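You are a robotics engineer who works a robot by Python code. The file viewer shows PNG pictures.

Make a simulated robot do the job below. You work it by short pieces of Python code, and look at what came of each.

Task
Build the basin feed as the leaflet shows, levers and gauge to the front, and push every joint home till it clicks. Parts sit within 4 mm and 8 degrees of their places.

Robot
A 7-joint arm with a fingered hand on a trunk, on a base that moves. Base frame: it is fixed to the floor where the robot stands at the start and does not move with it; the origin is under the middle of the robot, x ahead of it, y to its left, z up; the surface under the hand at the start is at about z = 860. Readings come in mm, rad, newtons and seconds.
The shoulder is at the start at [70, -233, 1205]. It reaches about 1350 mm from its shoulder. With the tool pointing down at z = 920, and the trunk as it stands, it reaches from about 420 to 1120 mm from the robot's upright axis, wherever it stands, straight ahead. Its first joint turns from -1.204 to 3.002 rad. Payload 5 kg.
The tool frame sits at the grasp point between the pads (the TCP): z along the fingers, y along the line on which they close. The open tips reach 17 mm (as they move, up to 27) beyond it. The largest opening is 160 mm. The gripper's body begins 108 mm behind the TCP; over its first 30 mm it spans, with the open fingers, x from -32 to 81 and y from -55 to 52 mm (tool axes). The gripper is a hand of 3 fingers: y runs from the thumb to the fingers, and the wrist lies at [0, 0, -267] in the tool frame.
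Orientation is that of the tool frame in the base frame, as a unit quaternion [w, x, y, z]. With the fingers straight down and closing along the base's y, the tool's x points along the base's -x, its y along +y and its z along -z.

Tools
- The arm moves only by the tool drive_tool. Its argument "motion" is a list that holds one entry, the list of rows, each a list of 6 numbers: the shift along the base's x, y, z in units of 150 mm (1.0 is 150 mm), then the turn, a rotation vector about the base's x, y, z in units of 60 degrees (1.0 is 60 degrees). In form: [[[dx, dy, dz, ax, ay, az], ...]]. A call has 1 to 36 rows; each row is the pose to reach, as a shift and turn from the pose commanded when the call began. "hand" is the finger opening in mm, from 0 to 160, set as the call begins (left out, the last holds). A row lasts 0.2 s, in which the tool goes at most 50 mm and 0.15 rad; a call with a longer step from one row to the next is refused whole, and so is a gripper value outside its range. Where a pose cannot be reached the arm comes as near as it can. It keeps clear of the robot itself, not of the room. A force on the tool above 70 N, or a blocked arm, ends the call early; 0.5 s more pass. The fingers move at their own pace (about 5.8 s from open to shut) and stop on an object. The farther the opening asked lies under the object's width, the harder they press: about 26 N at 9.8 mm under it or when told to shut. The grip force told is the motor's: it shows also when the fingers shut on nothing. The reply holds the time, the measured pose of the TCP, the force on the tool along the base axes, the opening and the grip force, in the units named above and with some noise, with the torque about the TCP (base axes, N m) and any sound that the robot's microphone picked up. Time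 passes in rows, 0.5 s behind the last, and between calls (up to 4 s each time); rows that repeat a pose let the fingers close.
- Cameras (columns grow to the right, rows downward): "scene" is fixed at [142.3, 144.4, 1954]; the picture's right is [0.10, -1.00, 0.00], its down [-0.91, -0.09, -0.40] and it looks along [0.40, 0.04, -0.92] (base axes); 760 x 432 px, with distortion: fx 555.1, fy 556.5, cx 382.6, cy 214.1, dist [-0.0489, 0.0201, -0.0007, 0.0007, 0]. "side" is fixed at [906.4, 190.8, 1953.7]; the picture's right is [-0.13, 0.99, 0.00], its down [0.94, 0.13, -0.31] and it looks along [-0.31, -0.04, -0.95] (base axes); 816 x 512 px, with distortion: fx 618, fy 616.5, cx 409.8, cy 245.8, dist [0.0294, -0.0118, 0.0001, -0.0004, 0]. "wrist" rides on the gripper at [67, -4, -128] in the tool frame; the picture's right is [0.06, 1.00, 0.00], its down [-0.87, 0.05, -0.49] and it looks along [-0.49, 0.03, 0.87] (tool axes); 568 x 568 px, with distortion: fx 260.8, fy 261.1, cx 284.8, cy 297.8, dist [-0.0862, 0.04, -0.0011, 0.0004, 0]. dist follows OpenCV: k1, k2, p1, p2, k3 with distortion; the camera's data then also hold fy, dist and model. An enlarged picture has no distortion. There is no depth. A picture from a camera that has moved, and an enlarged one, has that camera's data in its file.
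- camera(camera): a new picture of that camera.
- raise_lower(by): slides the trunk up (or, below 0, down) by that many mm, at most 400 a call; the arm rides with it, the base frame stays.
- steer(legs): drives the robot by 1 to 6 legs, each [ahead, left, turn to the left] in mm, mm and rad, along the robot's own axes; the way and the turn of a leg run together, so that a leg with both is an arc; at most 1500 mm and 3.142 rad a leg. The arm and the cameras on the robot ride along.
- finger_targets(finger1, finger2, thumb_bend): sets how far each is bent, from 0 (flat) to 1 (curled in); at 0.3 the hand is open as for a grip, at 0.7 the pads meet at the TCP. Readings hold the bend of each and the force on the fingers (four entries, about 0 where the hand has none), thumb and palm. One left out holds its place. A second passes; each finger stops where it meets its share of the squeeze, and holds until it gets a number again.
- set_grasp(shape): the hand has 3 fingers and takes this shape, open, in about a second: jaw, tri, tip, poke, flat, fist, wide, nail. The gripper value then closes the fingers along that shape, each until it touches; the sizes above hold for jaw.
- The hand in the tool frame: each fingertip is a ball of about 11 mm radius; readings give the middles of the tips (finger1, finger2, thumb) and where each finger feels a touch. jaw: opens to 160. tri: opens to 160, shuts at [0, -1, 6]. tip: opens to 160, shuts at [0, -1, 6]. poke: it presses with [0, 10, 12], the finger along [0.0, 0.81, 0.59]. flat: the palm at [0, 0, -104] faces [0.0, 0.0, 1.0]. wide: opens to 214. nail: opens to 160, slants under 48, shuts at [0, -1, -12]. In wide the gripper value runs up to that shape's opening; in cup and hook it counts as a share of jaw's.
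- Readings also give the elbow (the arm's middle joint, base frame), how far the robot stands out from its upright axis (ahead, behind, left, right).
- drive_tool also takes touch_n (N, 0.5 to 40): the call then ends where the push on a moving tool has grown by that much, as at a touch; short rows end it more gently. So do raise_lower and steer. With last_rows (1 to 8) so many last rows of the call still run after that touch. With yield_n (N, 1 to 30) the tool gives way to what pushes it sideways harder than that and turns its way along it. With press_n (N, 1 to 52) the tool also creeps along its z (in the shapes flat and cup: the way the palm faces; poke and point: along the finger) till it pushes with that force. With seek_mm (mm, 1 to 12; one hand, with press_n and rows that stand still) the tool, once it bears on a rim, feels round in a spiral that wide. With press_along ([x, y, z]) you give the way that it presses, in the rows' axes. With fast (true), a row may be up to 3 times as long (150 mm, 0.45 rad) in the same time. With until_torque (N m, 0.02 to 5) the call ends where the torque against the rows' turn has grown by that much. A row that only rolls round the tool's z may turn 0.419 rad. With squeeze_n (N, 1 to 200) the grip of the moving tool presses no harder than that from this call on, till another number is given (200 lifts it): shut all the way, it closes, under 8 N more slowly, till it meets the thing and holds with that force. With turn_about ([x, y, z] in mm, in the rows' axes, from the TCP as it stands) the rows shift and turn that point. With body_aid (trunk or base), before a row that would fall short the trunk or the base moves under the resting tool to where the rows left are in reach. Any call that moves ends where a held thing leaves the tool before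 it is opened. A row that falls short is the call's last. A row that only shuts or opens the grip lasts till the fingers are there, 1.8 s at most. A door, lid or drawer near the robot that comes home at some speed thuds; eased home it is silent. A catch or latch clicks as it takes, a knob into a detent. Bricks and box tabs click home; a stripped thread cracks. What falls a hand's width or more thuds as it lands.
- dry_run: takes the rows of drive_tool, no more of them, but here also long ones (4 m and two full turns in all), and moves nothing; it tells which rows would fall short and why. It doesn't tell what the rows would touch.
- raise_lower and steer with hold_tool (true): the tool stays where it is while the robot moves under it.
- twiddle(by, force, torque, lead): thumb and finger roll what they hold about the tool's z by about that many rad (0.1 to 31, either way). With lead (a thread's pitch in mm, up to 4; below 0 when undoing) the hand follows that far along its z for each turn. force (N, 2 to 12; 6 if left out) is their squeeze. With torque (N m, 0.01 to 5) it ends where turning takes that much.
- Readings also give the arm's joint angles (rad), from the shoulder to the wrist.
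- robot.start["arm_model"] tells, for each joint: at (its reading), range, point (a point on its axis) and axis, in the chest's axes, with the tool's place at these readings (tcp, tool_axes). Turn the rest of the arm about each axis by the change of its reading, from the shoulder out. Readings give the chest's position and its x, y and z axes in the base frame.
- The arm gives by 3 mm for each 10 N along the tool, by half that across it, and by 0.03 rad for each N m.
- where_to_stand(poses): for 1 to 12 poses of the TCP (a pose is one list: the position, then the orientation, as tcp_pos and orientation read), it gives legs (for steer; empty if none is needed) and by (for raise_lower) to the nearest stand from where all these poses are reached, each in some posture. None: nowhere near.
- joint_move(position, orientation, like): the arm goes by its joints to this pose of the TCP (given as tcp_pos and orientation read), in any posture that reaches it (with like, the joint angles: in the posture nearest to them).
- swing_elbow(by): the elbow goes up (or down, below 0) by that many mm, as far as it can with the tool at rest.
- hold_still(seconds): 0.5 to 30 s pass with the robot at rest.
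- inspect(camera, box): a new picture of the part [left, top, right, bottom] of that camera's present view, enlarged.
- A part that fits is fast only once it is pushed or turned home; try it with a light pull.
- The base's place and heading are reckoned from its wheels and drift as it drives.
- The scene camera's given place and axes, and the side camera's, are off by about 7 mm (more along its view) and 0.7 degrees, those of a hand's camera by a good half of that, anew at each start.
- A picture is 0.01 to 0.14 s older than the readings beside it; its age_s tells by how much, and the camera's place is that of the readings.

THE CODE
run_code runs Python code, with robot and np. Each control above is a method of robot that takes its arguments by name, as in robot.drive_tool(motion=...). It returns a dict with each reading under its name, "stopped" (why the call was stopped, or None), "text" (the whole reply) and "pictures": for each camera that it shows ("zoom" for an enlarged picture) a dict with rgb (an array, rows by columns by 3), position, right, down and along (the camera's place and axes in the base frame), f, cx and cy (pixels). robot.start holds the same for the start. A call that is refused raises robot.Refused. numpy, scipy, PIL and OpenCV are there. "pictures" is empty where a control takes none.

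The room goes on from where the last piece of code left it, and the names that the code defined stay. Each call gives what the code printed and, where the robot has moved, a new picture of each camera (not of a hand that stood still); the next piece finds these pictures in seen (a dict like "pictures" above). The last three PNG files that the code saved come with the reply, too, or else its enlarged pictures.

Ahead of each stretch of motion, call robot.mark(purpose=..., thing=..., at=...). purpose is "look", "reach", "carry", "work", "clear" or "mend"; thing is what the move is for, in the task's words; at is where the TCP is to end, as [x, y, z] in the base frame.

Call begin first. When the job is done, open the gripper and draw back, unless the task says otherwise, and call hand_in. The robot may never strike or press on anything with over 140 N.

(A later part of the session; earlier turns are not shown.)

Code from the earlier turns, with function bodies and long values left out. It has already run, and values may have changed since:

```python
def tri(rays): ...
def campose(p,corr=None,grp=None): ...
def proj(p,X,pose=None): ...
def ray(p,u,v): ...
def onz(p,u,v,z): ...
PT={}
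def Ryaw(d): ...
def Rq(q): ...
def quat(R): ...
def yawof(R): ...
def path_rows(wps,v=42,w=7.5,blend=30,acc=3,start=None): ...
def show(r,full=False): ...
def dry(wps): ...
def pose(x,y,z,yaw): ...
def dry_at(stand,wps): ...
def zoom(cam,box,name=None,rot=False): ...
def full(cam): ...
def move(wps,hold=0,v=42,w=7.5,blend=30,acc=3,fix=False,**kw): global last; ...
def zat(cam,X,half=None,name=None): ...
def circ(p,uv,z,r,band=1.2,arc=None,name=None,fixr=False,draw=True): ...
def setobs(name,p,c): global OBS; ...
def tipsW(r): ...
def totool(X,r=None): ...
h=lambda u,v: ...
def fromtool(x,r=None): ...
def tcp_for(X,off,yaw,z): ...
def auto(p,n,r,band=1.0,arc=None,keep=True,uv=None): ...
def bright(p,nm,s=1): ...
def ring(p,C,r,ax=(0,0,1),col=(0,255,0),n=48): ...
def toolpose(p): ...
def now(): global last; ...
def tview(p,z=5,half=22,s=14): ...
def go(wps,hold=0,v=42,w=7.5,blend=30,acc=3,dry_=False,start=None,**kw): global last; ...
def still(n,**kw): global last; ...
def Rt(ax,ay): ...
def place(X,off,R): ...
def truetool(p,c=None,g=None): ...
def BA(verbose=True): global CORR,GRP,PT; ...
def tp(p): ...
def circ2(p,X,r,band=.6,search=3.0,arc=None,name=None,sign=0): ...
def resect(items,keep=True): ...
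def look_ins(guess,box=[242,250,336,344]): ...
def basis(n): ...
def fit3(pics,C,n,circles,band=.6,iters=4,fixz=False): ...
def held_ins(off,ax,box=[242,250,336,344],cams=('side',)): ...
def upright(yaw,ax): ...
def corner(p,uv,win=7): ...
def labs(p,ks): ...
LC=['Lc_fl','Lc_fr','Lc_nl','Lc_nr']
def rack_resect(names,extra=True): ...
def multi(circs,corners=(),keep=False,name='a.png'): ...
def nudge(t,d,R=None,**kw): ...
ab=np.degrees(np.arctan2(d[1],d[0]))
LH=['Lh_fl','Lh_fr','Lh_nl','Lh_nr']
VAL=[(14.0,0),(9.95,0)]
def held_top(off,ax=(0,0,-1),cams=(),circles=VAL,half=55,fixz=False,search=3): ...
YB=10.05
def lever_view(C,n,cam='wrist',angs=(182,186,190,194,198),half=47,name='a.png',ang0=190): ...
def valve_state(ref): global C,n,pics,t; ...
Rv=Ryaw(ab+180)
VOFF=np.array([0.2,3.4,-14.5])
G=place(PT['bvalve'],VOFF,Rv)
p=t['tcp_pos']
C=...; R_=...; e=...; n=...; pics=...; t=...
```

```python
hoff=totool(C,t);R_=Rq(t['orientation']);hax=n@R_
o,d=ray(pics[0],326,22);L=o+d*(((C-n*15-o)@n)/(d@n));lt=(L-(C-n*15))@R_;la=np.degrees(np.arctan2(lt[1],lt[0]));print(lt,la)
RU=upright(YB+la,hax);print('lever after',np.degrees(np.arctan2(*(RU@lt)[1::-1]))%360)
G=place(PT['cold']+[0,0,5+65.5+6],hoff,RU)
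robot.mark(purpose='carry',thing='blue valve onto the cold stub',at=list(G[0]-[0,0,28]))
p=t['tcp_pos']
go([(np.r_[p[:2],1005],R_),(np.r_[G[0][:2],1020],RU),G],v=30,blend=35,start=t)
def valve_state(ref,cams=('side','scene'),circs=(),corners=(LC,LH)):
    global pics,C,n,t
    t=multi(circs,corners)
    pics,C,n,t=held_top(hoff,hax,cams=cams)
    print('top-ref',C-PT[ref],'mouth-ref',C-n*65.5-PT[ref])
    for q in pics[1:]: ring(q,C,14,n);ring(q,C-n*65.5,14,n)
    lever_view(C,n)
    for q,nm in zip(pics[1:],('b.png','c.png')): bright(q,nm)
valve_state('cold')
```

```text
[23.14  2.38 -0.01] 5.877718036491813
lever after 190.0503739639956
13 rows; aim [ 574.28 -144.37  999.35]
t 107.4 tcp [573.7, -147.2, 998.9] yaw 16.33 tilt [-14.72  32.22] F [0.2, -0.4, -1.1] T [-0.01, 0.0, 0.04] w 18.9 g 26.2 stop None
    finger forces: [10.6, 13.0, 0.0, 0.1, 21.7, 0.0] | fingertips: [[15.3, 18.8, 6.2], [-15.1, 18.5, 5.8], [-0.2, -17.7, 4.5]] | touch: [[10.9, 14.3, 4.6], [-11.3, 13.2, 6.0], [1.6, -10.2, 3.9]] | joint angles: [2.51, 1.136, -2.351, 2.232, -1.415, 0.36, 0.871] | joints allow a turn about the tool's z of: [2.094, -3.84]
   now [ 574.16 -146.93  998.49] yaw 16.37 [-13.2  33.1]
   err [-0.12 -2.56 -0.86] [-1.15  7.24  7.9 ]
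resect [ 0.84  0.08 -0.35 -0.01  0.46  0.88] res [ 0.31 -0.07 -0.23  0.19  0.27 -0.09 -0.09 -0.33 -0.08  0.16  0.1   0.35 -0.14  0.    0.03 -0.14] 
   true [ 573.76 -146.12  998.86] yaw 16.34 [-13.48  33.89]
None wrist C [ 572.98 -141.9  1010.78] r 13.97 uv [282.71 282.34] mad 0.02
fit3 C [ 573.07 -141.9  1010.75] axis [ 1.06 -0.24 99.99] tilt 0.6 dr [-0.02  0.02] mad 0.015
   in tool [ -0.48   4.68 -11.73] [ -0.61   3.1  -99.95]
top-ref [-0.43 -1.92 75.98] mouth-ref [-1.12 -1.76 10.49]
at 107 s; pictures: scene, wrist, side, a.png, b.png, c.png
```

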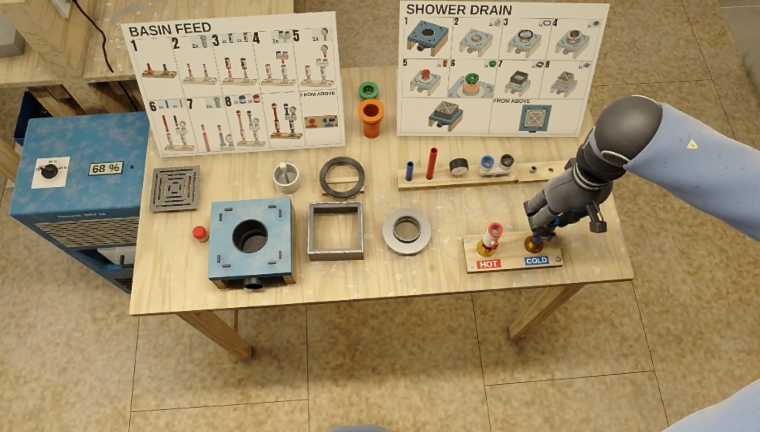

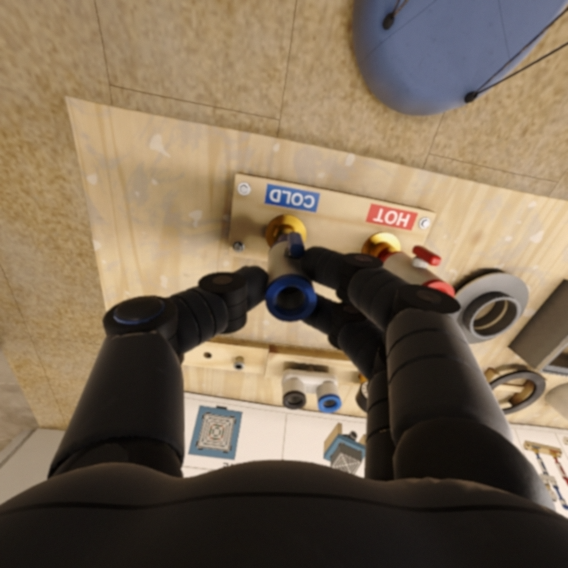

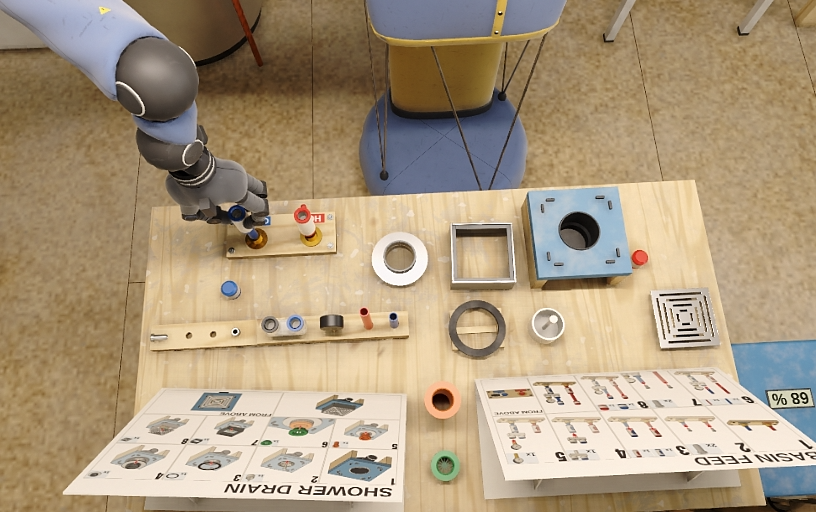

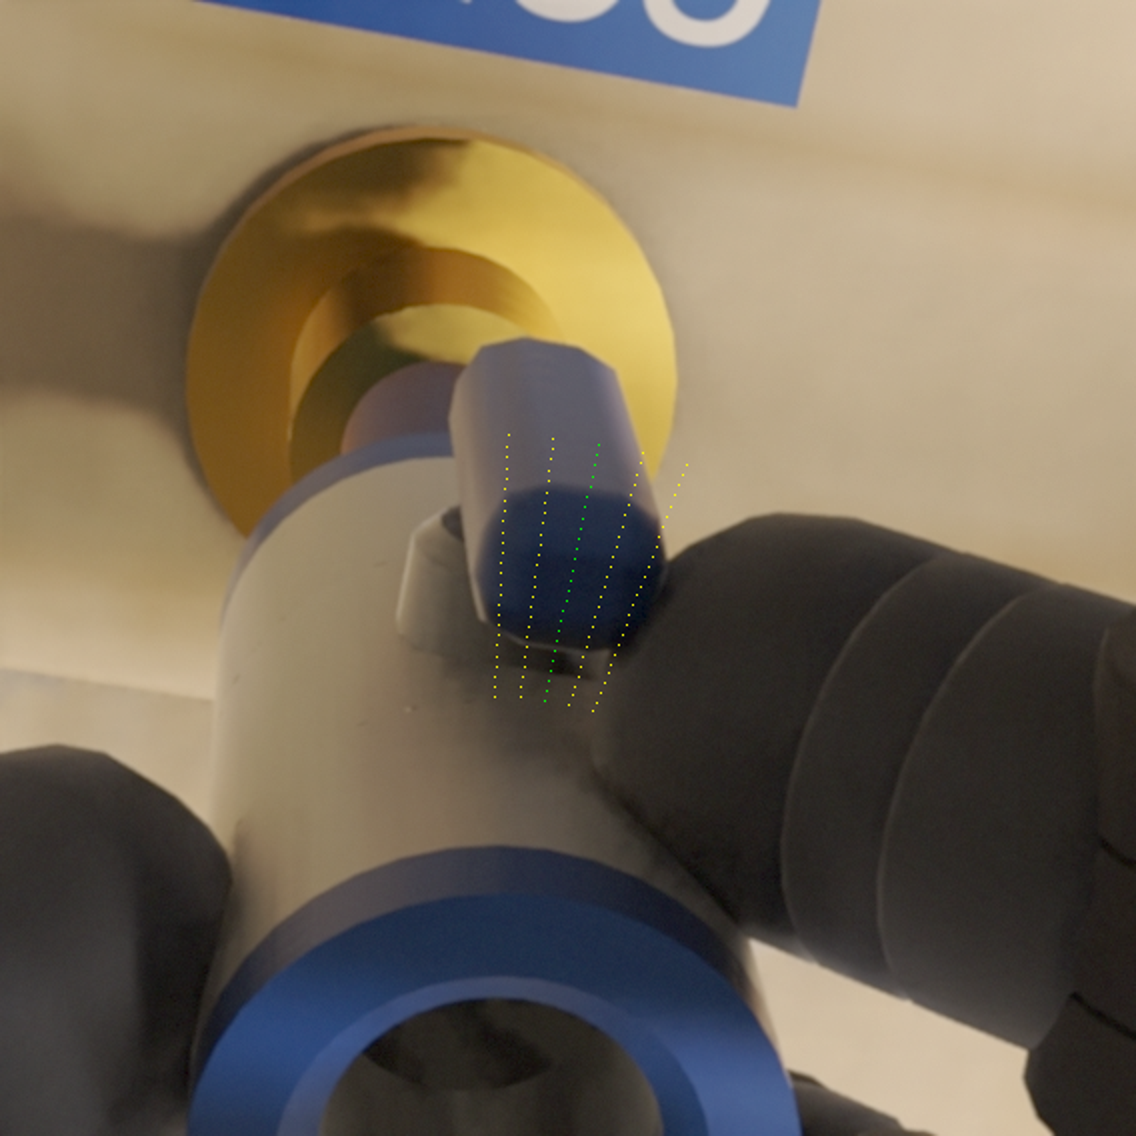

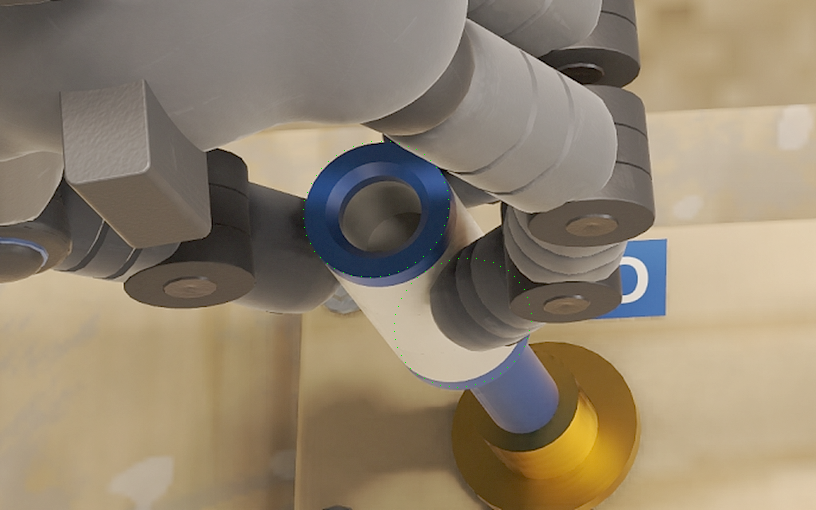

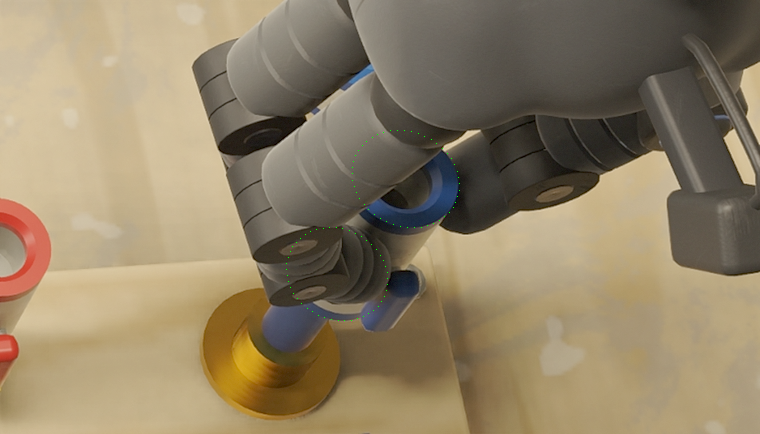

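```python
hoff=totool(C,t);R_=Rq(t['orientation']);hax=n@R_
e=C-n*65.5-PT['cold'];c=np.r_[-.55*e[:2],0];p=t['tcp_pos']
robot.mark(purpose='work',thing='blue valve onto the cold stub',at=list(p+c-[0,0,e[2]+17]))
r=go([(p+c-[0,0,4],R_),(p+c-[0,0,e[2]+8],R_)],v=4,acc=2,blend=2,start=t,touch_n=8)
valve_state('cold')
e=C-n*65.5-PT['cold']
if e[2]<-5 and np.hypot(*e[:2])<1:
    c=np.r_[-.4*(C-PT['cold'])[:2],0];p=t['tcp_pos'];R_=Rq(t['orientation'])
    r=go([(p+c-[0,0,2],R_),(p+c-[0,0,25],R_)],v=2.5,acc=1,blend=1,start=t,touch_n=30)
    valve_state('cold')
```

```text
7 rows; aim [ 574.38 -145.15  980.37]
t 109.3 tcp [573.6, -144.7, 981.4] yaw 16.44 tilt [-11.08  34.75] F [1.1, 0.5, 3.3] T [0.02, -0.05, 0.01] w 19.0 g 25.8 stop None
    finger forces: [10.8, 13.6, 0.1, 0.1, 22.4, 0.1] | fingertips: [[15.3, 18.8, 6.2], [-15.1, 18.5, 5.8], [-0.2, -17.7, 4.5]] | touch: [[10.9, 14.3, 4.8], [-10.2, 13.1, 5.8], [0.8, -9.0, 4.7]] | joint angles: [2.478, 1.141, -2.351, 2.238, -1.396, 0.33, 0.878] | joints allow a turn about the tool's z of: [2.094, -3.84]
   now [ 574.13 -144.02  981.62] yaw 16.49 [-10.81  32.23]
   err [-0.25  1.13  1.25] [-1.63 -2.76  2.57]
resect [ 0.2   0.41 -1.22 -0.23  0.2   1.24] res [ 0.04 -0.04 -0.17  0.01 -0.01 -0.12 -0.12 -0.28  0.07  0.14 -0.01  0.3   0.02  0.14  0.26  0.  ] 
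   true [ 573.86 -143.92  982.9 ] yaw 16.44 [-10.86  33.04]
None wrist C [ 573.1  -139.65  994.78] r 14.01 uv [282.82 282.8 ] mad 0.02
fit3 C [ 573.02 -139.71  994.98] axis [  0.1    0.03 100.  ] tilt 0.1 dr [-0.02  0.02] mad 0.019
   in tool [ -0.37   4.69 -11.92] [ -0.     3.48 -99.94]
top-ref [-0.48  0.27 60.22] mouth-ref [-0.55  0.25 -5.28]
11 rows; aim [ 574.05 -144.02  957.9 ]
t 112.2 tcp [575.0, -144.1, 971.3] yaw 16.44 tilt [-13.34  36.44] F [0.6, 0.3, 5.4] T [0.07, 0.01, -0.04] w 19.4 g 26.1 stop stopped in row 11: the force on the tool changed by as much as was asked; the commanded pose now lies on the row's line, as far along as the tool got
    finger forces: [14.2, 14.2, 0.0, 0.1, 22.4, 0.0] | fingertips: [[15.3, 18.8, 6.2], [-15.1, 18.5, 5.8], [-0.2, -18.0, 3.1]] | touch: [[12.6, 13.9, 5.1], [-11.2, 12.4, 6.1], [0.6, -8.8, 4.0]] | joint angles: [2.466, 1.143, -2.361, 2.238, -1.381, 0.314, 0.876] | joints allow a turn about the tool's z of: [2.094, -3.84] | heard: snap | stopped in row 11: the force on the tool changed by as much as was asked; the commanded pose now lies on the row's line, as far along as the tool got
   now [ 574.54 -144.34  970.81] yaw 16.44 [-12.43  35.63]
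   err [ 0.49 -0.32 12.9 ] [2.59 1.57 0.04]
resect [ 0.16  0.45 -0.1  -0.41  0.26 -0.15] res [ 0.13  0.06  0.01  0.17 -0.   -0.2  -0.14  0.   -0.01 -0.03 -0.    0.29 -0.07 -0.06  0.14 -0.11] 
   true [ 574.85 -144.03  971.15] yaw 16.45 [-12.09  35.91]
None wrist C [ 574.61 -139.07  983.04] r 14.03 uv [287.55 288.62] mad 0.04
fit3 C [ 574.29 -139.26  983.86] axis [ 2.06  0.68 99.98] tilt 1.2 dr [-0.02  0.02] mad 0.017
   in tool [ -0.79   5.21 -12.52] [ -2.03   3.85 -99.91]
top-ref [ 0.79  0.71 49.1 ] mouth-ref [ -0.56   0.27 -16.38]
at 112 s; pictures: scene, wrist, side, a.png, b.png, c.png
```

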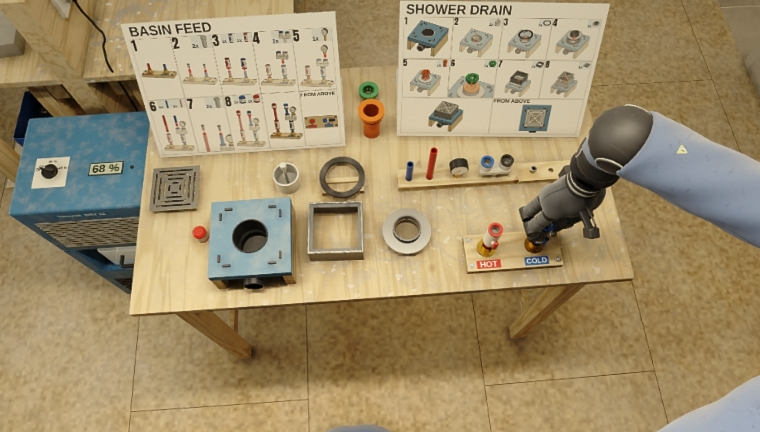

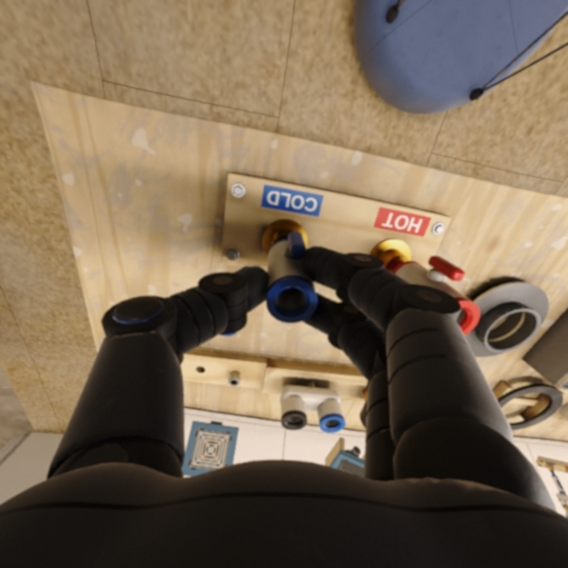

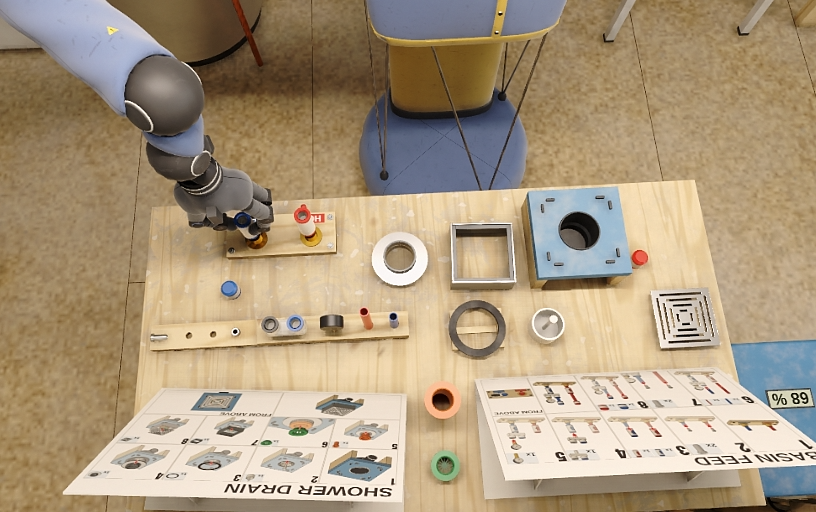

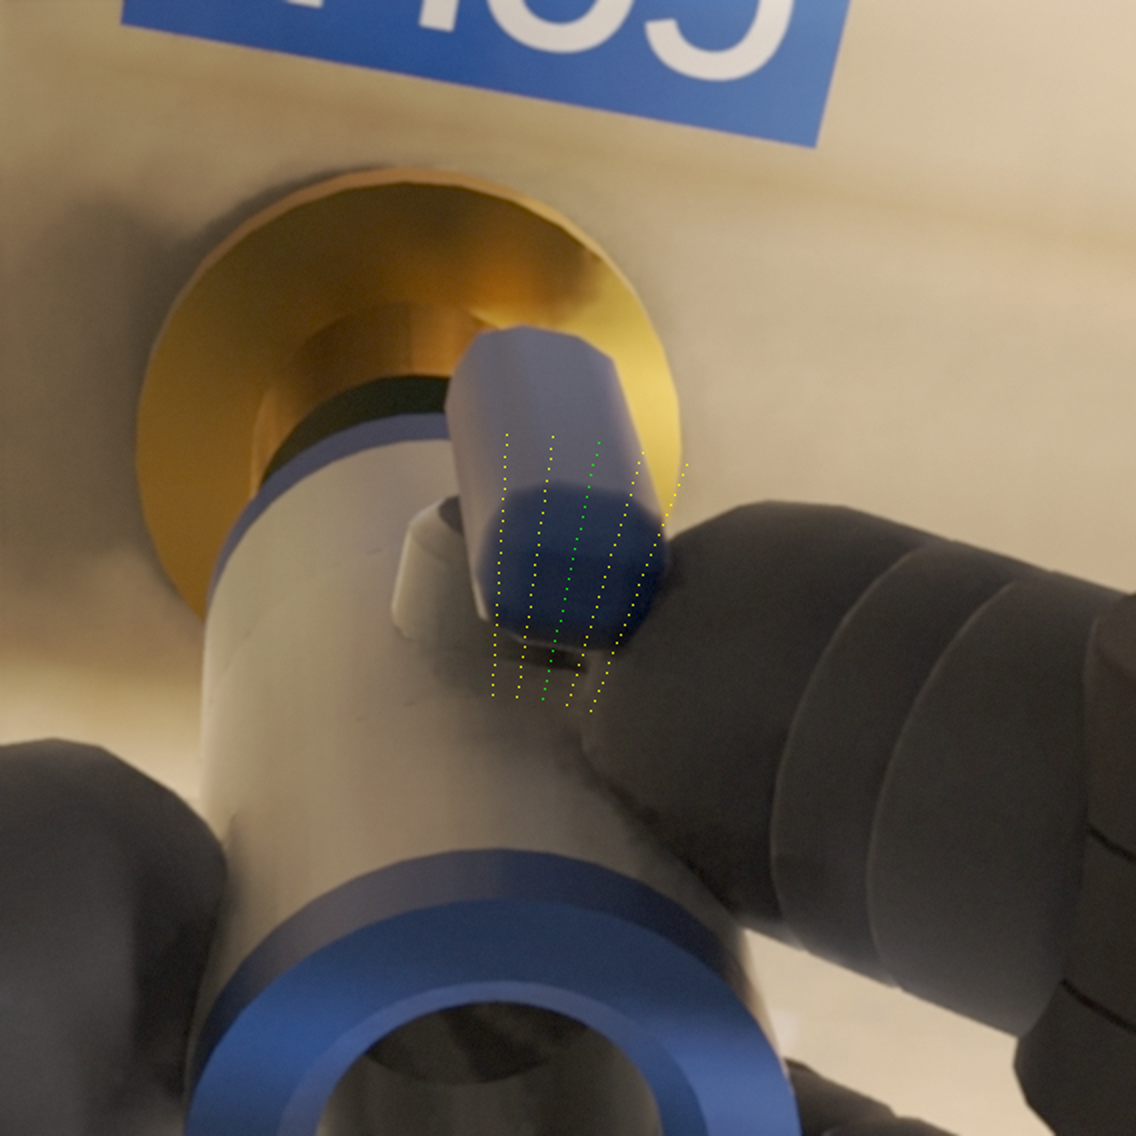

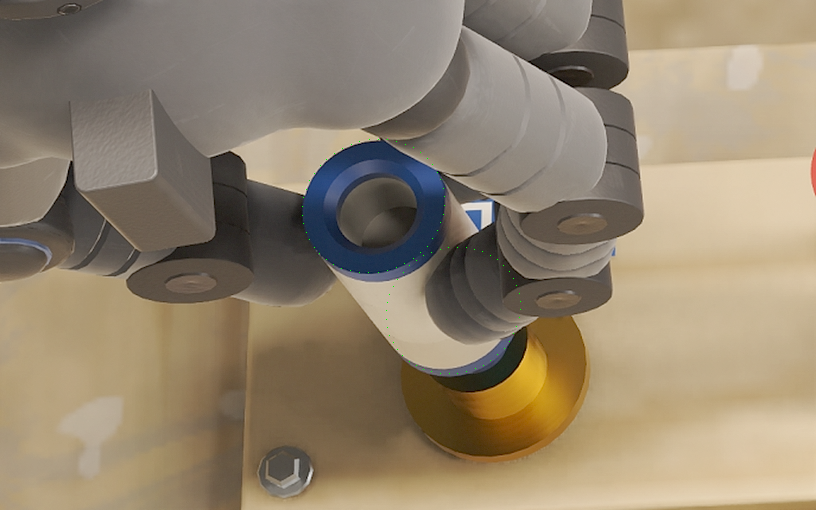

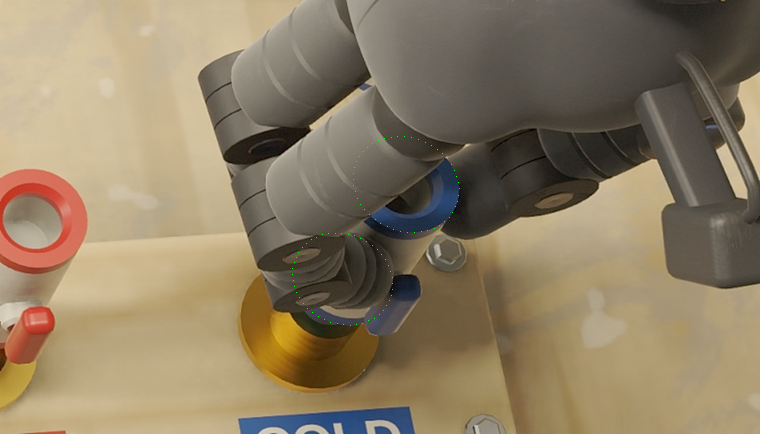

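```python
nudge(t,[-.2,-.2,5.5],v=2.5,hold=1)
valve_state('cold',cams=())
if C[2]-PT['cold'][2]<50.2:
    robot.mark(purpose='clear',thing='blue valve',at=list(t['tcp_pos']+[0,0,50]))
    still(1,hand=38);valve_state('cold',cams=())
TC=(PT['tee_b']+PT['tee_k'])/2
Wt=zat('wrist',TC-[0,0,25],47)
def axis_marks(p,X,zs,r,col=(0,255,0)):
    for z in zs: ring(p,np.r_[X[:2],z],r,col=col,n=60)
St=zat('scene',TC-[0,-25,25],30);Dt=zat('side',TC-[0,-25,25],30)
for q in (Wt,St,Dt):
    axis_marks(q,PT['tee_b'],[911.6],14);axis_marks(q,PT['tee_k'],[911.6],14);axis_marks(q,TC,[880],7.5,(255,0,0))
bright(Wt,'a.png',2);bright(St,'b.png',2);bright(Dt,'c.png',2)
```

```text
4 rows; aim [ 574.65 -144.23  976.65]
t 113.2 tcp [572.5, -145.3, 972.1] yaw 16.44 tilt [-11.08  34.75] F [2.5, 1.3, -6.3] T [0.07, -0.08, 0.0] w 18.8 g 26.2 stop None
    finger forces: [12.4, 14.0, 0.1, 0.0, 20.1, 0.1] | fingertips: [[15.3, 18.8, 6.2], [-14.9, 19.9, 6.6], [-0.2, -18.0, 3.1]] | touch: [[11.8, 14.7, 5.6], [-10.5, 12.8, 5.8], [0.8, -9.3, 4.4]] | joint angles: [2.47, 1.147, -2.36, 2.241, -1.384, 0.314, 0.88] | joints allow a turn about the tool's z of: [2.094, -3.84]
   now [ 573.44 -145.22  973.13] yaw 16.34 [-11.18  37.38]
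   err [-1.21 -0.99 -3.52] [ 1.45 -0.84 -1.89]
resect [ 0.24  0.03  1.15 -0.19 -0.03 -1.04] res [ 0.35 -0.01  0.02  0.39  0.16 -0.01 -0.07  0.04 -0.2  -0.13  0.04  0.04 -0.27 -0.16  0.01 -0.15] 
   true [ 573.92 -144.76  972.17] yaw 16.39 [-10.82  36.93]
None wrist C [ 573.12 -140.07  984.07] r 13.99 uv [287.03 283.63] mad 0.02
fit3 C [ 573.11 -140.11  984.15] axis [  0.13  -0.38 100.  ] tilt 0.2 dr [-0.02  0.02] mad 0.017
   in tool [ -0.53   5.15 -11.79] [ -0.02   3.45 -99.94]
top-ref [-0.39 -0.13 49.39] mouth-ref [ -0.48   0.12 -16.11]
t 115.3 tcp [572.6, -145.1, 971.8] yaw 16.44 tilt [-11.08  34.75] F [-0.1, -1.1, 0.3] T [-0.02, -0.04, 0.01] w 36.5 g 0.2 stop None
    mean force: [-0.35, 0.43, -0.02] | finger forces: [0.0, 0.0, 0.0, 0.0, 0.0, 0.0] | fingertips: [[14.8, 30.6, 6.0], [-14.8, 29.6, 7.0], [0.2, -30.1, 5.4]] | joint angles: [2.466, 1.143, -2.358, 2.239, -1.384, 0.314, 0.878] | joints allow a turn about the tool's z of: [2.094, -3.84]
   now [ 573.47 -145.02  972.85] yaw 16.37 [-11.64  35.61]
resect [ 0.22 -0.01  1.16 -0.14 -0.1  -0.86] res [ 0.28  0.06  0.17  0.22  0.16 -0.03 -0.17  0.06 -0.25 -0.22 -0.03  0.18 -0.23 -0.13  0.09 -0.17] 
   true [ 573.93 -144.59  971.86] yaw 16.41 [-11.34  35.18]
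None wrist C [ 573.09 -140.06  983.75] r 14.01 uv [285.66 282.83] mad 0.01
fit3 C [ 573.08 -140.08  983.76] axis [ -0.49  -0.15 100.  ] tilt 0.3 dr [-0.02  0.04] mad 0.011
   in tool [ -0.45   5.   -11.72] [  0.61   3.69 -99.93]
top-ref [-0.42 -0.11 49.  ] mouth-ref [ -0.1   -0.01 -16.5 ]
at 115 s; pictures: scene, wrist, side, a.png, b.png, c.png
```

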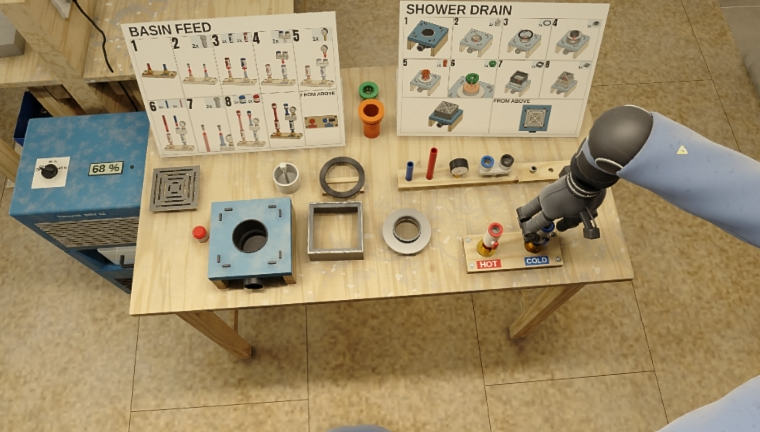

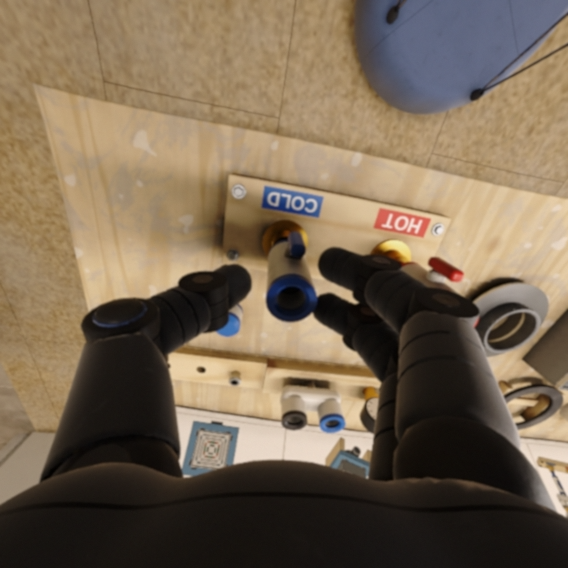

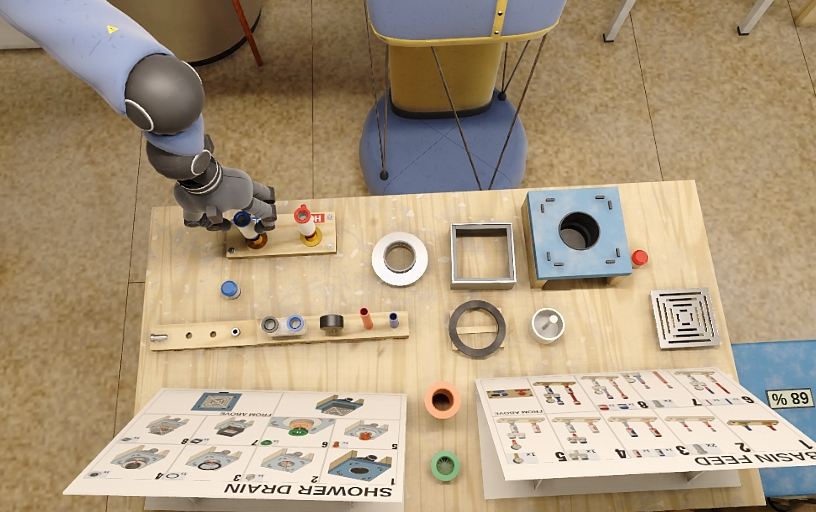

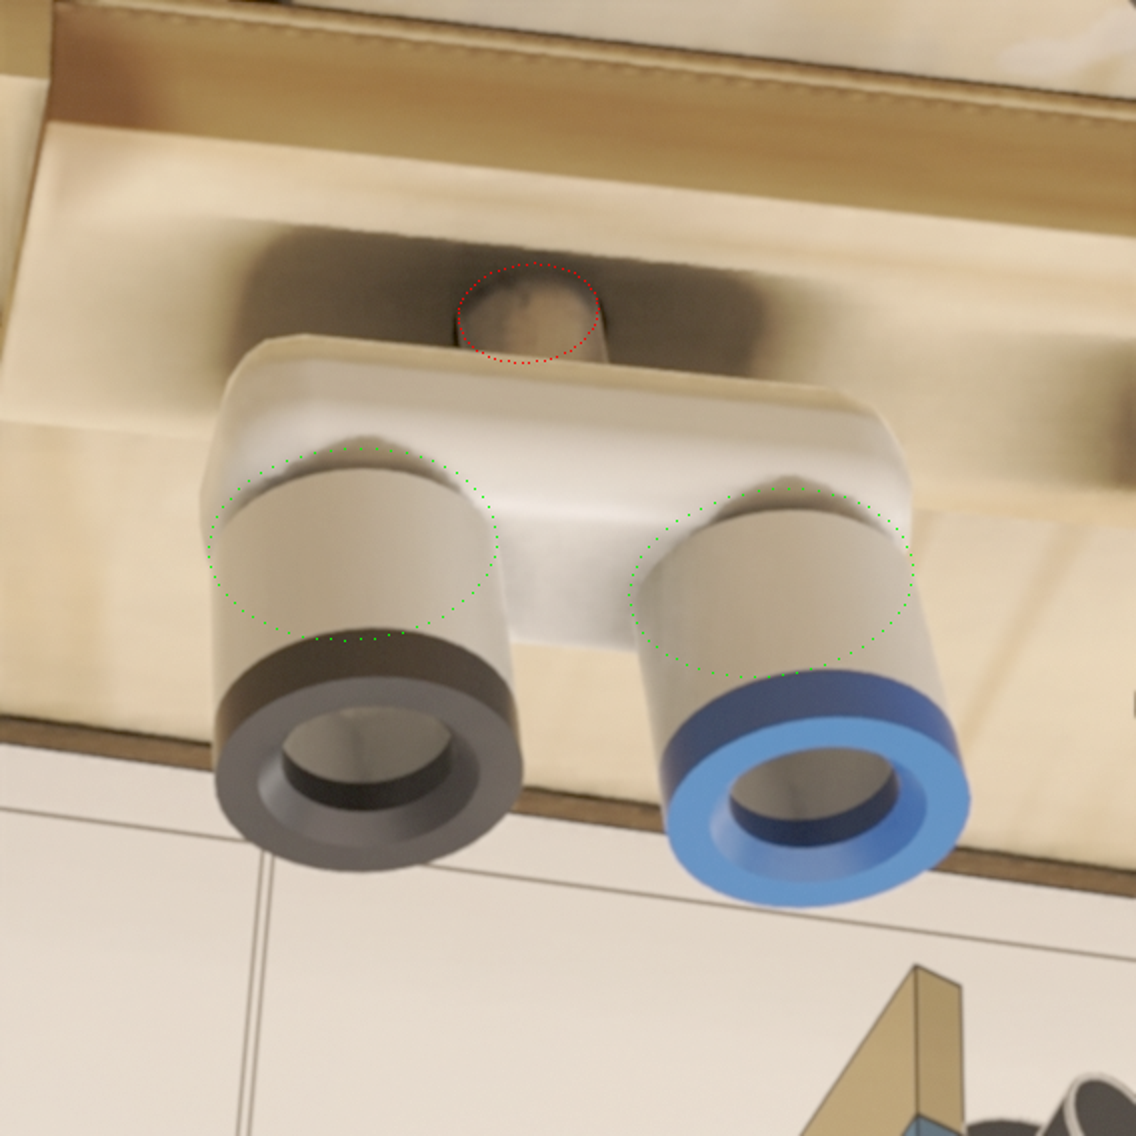

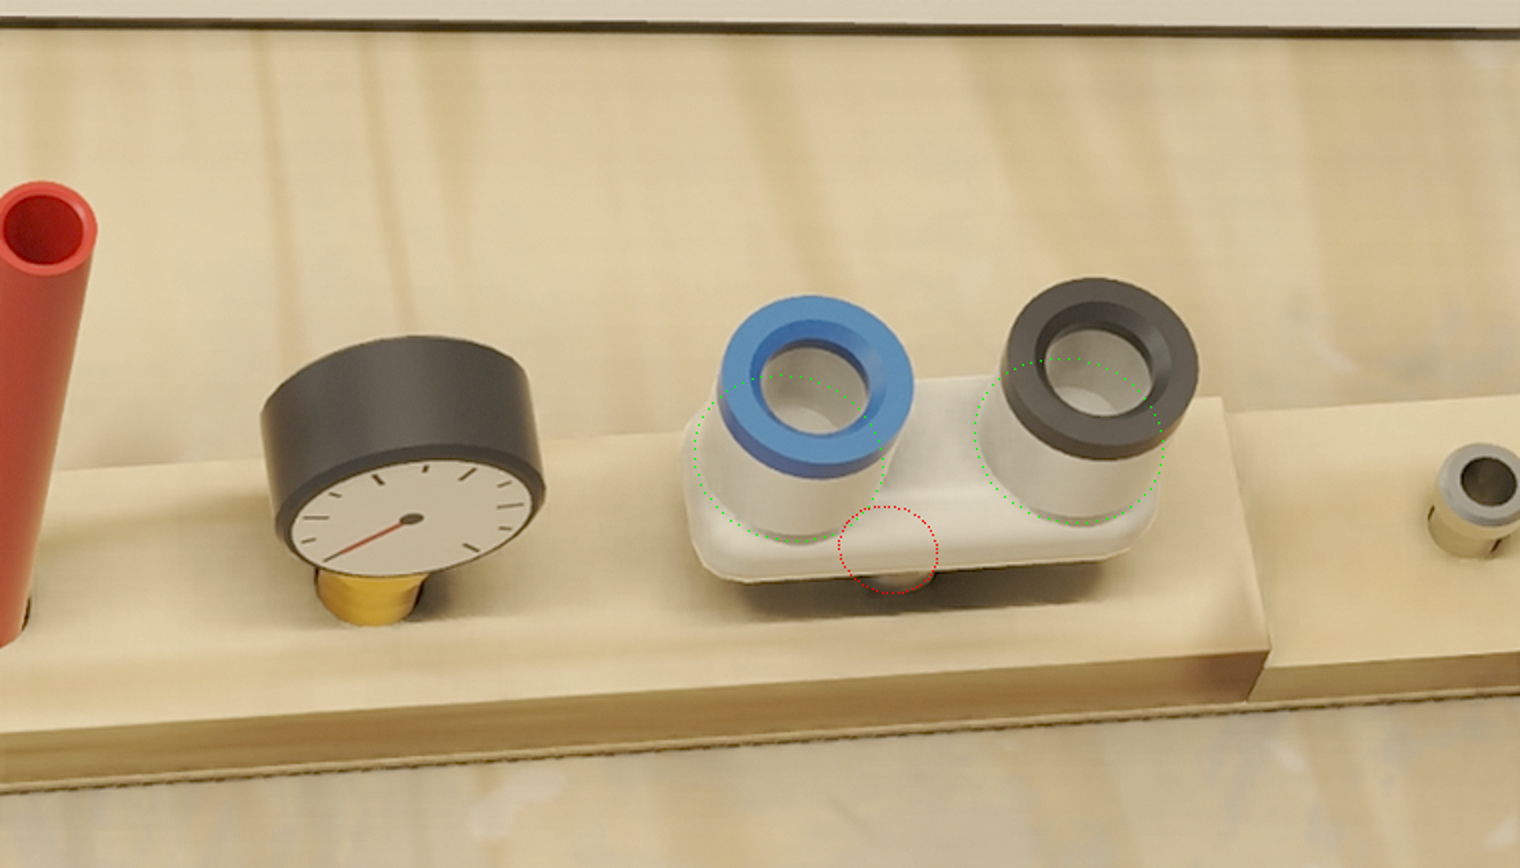

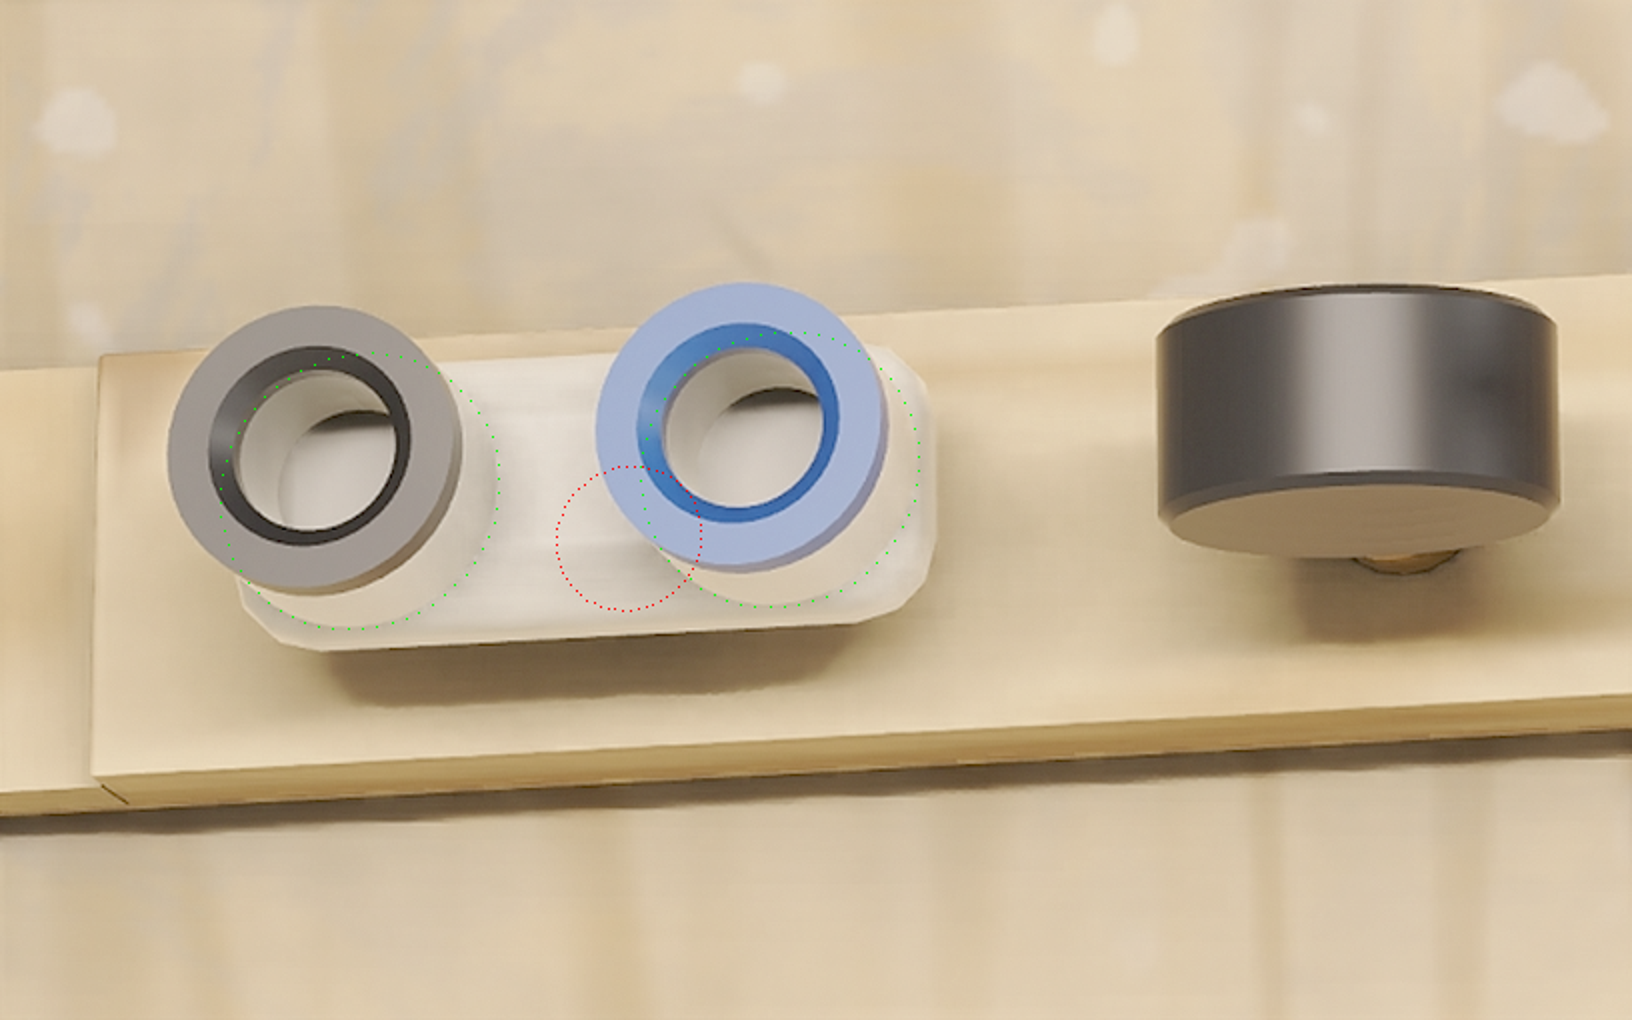

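```python
FW=np.array([np.cos(np.radians(YB)),np.sin(np.radians(YB)),0]);LF=np.array([-FW[1],FW[0],0])
for q,uv,sg in ((Wt,h(560,358),-1),(St,h(950,567),-1),(Dt,h(600,635),1)):
    o,d=ray(q,*uv);X=o+d*((sg*14-(o-TC)@FW)/(d@FW));print(X[2],np.degrees(np.arctan2(-d[2],abs(d@FW))))
PT['bvalve2']=C.copy()
TOFF=np.array([0,0.8,-25.5])
Rv=Ryaw(YB+90)
G=place(TC,TOFF,Rv)
robot.mark(purpose='reach',thing='tee',at=list(G[0]))
p=t['tcp_pos'];R_=Rq(t['orientation'])
go([(np.r_[p[:2],1035],R_),(np.r_[G[0][:2],1010],Rv),(G[0]+[0,0,48],Rv)],v=36,blend=25,start=t,hand=42)
def held_tee(off,R=None,search=3):
    t=tp(full('wrist'));Rt_=Rq(t['orientation']);X=fromtool(off,t)
    Rl=np.diag([-1.,1,-1]) if R is None else R   # tee axes in tool: x toward the blue socket, z up
    p=zat('wrist',X,85);out=[]
    for s in (1,-1):
        Xs=X+Rt_@Rl[:,0]*21*s
        C,_,_=circ2(p,Xs,9.95,.6,search);C,n=fit3([p],C,Rt_@Rl[:,2],VAL);out.append((C,n))
    C=(out[0][0]+out[1][0])/2;ex=out[0][0]-out[1][0];L=np.linalg.norm(ex);ex/=L;n=out[0][1]+out[1][1];n/=np.linalg.norm(n)
    n2=n-ex*(ex@n);n2/=np.linalg.norm(n2)
    for c,_ in out: ring(p,c,14,n2);ring(p,c,9.95,n2)
    Rw=np.array([ex,np.cross(n2,ex),n2]).T
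    print('tee',C,'sep %.2f'%L,'yaw %.2f'%(np.degrees(np.arctan2(ex[1],ex[0]))-90),'n',n*100,n2*100,'in tool',totool(C,t))
    return p,C,Rw,t
t=multi(['tee_b','tee_k','ins1','bcap']);print(totool(TC,t))
```

```text
898.440862728775 42.34767465888792
900.0174530659799 62.93281589846197
901.6173595274556 79.416364523192
17 rows; aim [733.27 -50.8  958.19]
t 119.3 tcp [732.8, -50.7, 961.5] yaw 99.49 tilt [5.17 6.11] F [1.0, 0.2, 0.1] T [-0.01, -0.01, -0.03] w 41.3 g 0.2 stop None
    finger forces: [0.1, 0.0, 0.0, 0.1, 0.0, 0.0] | fingertips: [[15.0, 31.7, 6.2], [-14.7, 31.5, 7.3], [0.1, -33.0, 4.7]] | joint angles: [2.248, 0.822, -2.297, 1.897, -1.236, 0.349, -0.588] | joints allow a turn about the tool's z of: [3.665, -2.443]
   now [733.14 -50.44 960.8 ] yaw 99.57 [4.38 7.04]
   err [-0.13  0.36  2.6 ] [ 7.06 -4.35 -8.33]
tee_b wrist C [729.61 -30.37 935.7 ] r 9.87 uv [276.09 279.68] mad 0.02
tee_k wrist C [736.91 -71.53 935.69] r 9.87 uv [278.04 289.59] mad 0.01
ins1 wrist C [ 748.89 -139.01  889.72] r 4.25 uv [275.21 292.61] mad 0.02
bcap wrist C [ 674.23 -167.01  891.62] r 9.94 uv [273.   282.23] mad 0.02
resect [ 0.77  0.26 -1.13  0.03 -0.01  0.76] res [-0.26  0.37  0.17  0.06  0.51 -0.42 -0.29  0.01] 
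   true [732.46 -50.94 961.9 ] yaw 99.53 [4.03 6.94]
[ 0.16  0.11 26.21]
at 119 s; pictures: scene, wrist, side, a.png
```

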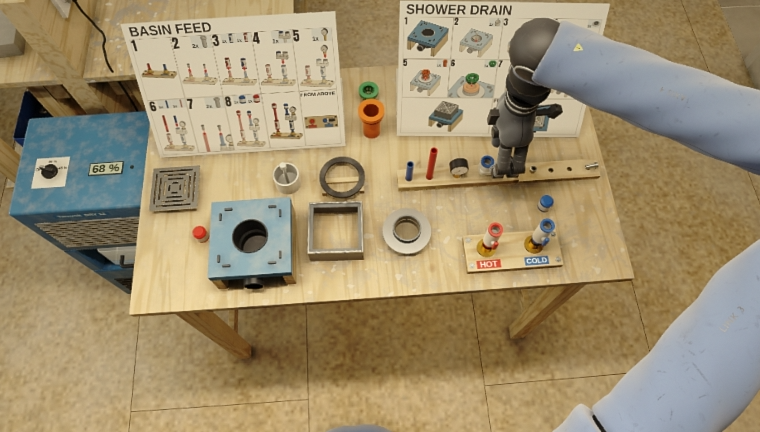

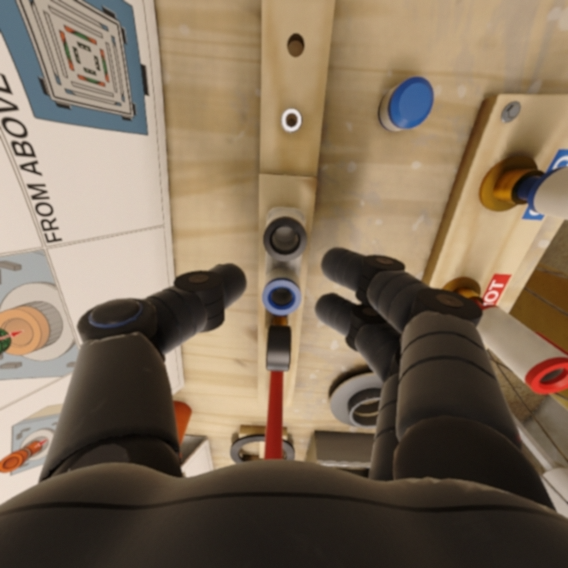

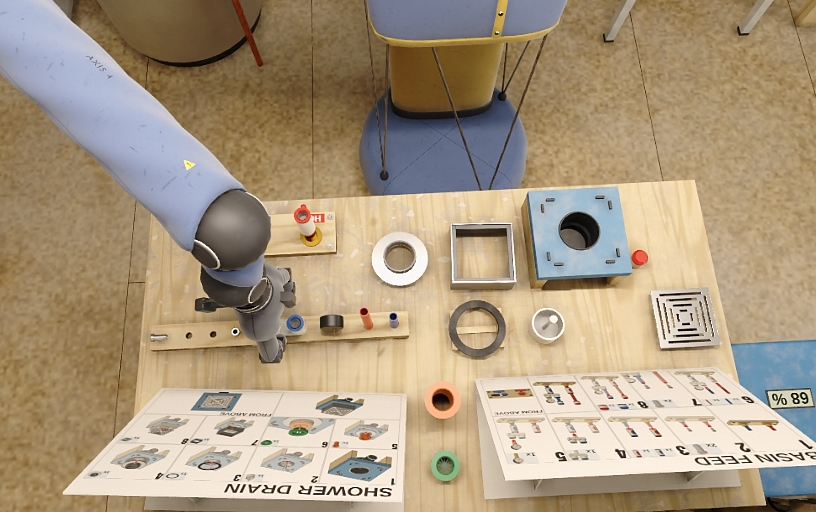

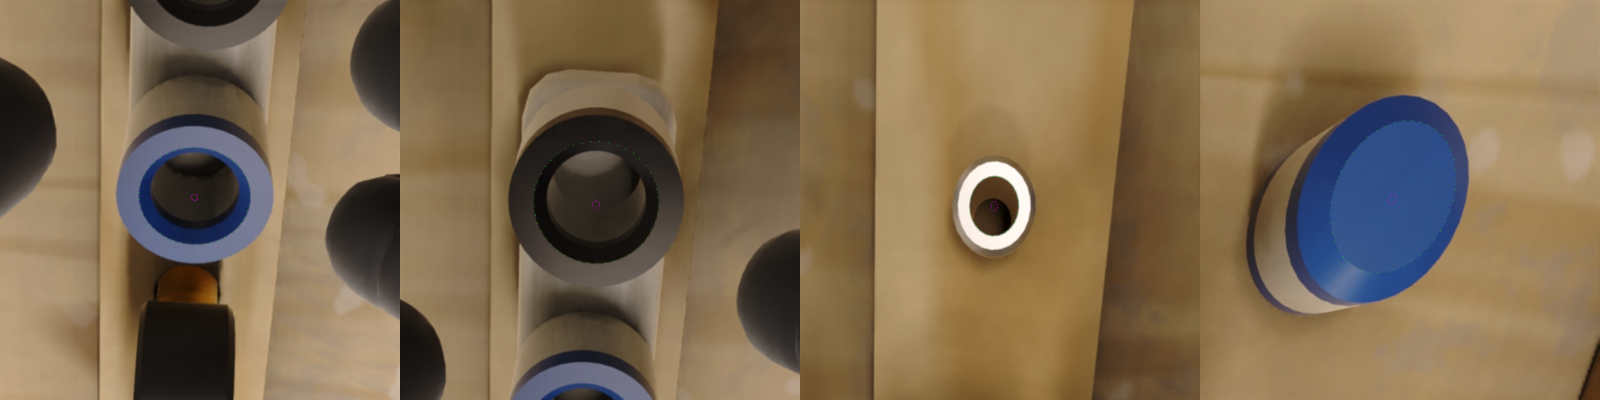

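```python
TOFF=np.array([0,-4.6,-3.2])
e=totool(TC,t)-TOFF;R_=Rq(t['orientation'])
G=place(TC,TOFF,Rv);robot.mark(purpose='reach',thing='tee',at=list(G[0]))
go([G],v=12,acc=2,start=t,hand=27)
t=multi(['tee_b','tee_k','ins1','bcap']);e=totool(TC,t)-TOFF;print(e)
if np.abs(e).max()<2.5:
    R_=Rq(t['orientation']);nudge(t,R_@(e*.65),hold=5,hand=0)
    t=multi(['ins1','bcap'])
    p,C,Rw,t=held_tee(TOFF);bright(p,'a.png');bright(zat('side',TC,30),'b.png')
```

```text
5 rows; aim [727.95 -51.74 932.49]
t 120.7 tcp [728.0, -52.4, 931.0] yaw 100.07 tilt [5.64 0.5 ] F [-0.2, 0.2, 0.3] T [-0.03, -0.02, -0.01] w 25.9 g 0.1 stop None
    finger forces: [0.0, 0.0, 0.0, 0.1, 0.1, 0.1] | fingertips: [[14.6, 23.8, 7.5], [-14.9, 24.1, 7.3], [0.2, -25.4, 5.2]] | joint angles: [2.208, 0.827, -2.3, 1.913, -1.215, 0.305, -0.581] | joints allow a turn about the tool's z of: [3.665, -2.443]
   now [728.21 -50.91 932.41] yaw 100.07 [ 4.65 -0.28]
   err [ 0.25  0.83 -0.08] [-0.28 -4.65  0.36]
tee_b wrist C [728.22 -29.05 935.7 ] r 9.99 uv [290.54 292.71] mad 0.01
tee_k wrist C [735.59 -70.61 935.69] r 10.01 uv [287.88 300.74] mad 0.01
ins1 wrist C [ 747.78 -138.8   889.72] r 4.29 uv [287.1 298.3] mad 0.01
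bcap wrist C [ 672.53 -166.99  891.62] r 10.00 uv [290.11 286.52] mad 0.01
resect [-0.26 -1.06 -0.14  0.02 -0.25  1.24] res [-0.34  0.25 -0.1  -0.25  0.73  0.11 -0.19 -0.16] 
   true [728.73 -51.81 932.01] yaw 100.00 [ 4.27 -0.39]
[-0.2   0.74 -0.47]
6 rows; aim [728.23 -51.76 932.31]
t 122.8 tcp [729.3, -51.8, 931.3] yaw 99.98 tilt [ 9.98 -0.55] F [3.2, 0.8, 0.3] T [0.01, -0.19, 0.0] w 6.9 g 25.8 stop None
    mean force: [3.31, 0.35, -0.1] | finger forces: [11.0, 11.3, 0.1, 0.0, 26.2, 0.1] | fingertips: [[14.8, 12.0, 5.6], [-14.6, 13.0, 6.4], [-0.3, -18.1, 6.4]] | touch: [[17.7, 5.3, 6.3], [-17.1, 4.5, 6.6], [-0.3, -19.0, 17.6]] | joint angles: [2.21, 0.829, -2.3, 1.915, -1.211, 0.298, -0.579] | joints allow a turn about the tool's z of: [3.665, -2.443]
   now [729.13 -50.88 932.17] yaw 100.06 [8.6 1.5]
   err [ 0.89  0.88 -0.14] [ 1.88 -4.34  1.  ]
ins1 wrist C [ 748.21 -139.03  889.72] r 4.30 uv [282.76 289.97] mad 0.01
bcap wrist C [ 672.74 -167.35  891.62] r 10.04 uv [286.9  282.01] mad 0.01
resect [ 0.26 -1.07  0.55  0.23 -0.54  0.6 ] res [ 0.23 -0.26 -0.18  0.15] 
   true [729.12 -51.59 931.15] yaw 100.01 [8.83 1.32]
None wrist C [733.54 -27.8  934.38] r 9.62 uv [259.82 388.7 ] mad 0.07
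fit3 C [733.39 -26.48 932.4 ] axis [ 2.8  -1.39 99.95] tilt 1.8 dr [-0.   -0.23] mad 0.037
None wrist C [738.77 -74.28 934.39] r 10.36 uv [286.87 150.32] mad 0.06
fit3 C [738.95 -76.6  941.59] axis [-12.65  10.29  98.66] tilt 9.4 dr [-0.01 -0.01] mad 0.086
tee [736.17 -51.54 936.99] sep 51.26 yaw 6.33 n [-4.95  4.47 99.78] [-6.41 17.31 98.28] in tool [ 1.18 -7.   -5.78]
at 123 s; pictures: scene, wrist, side, a.png, b.png
```

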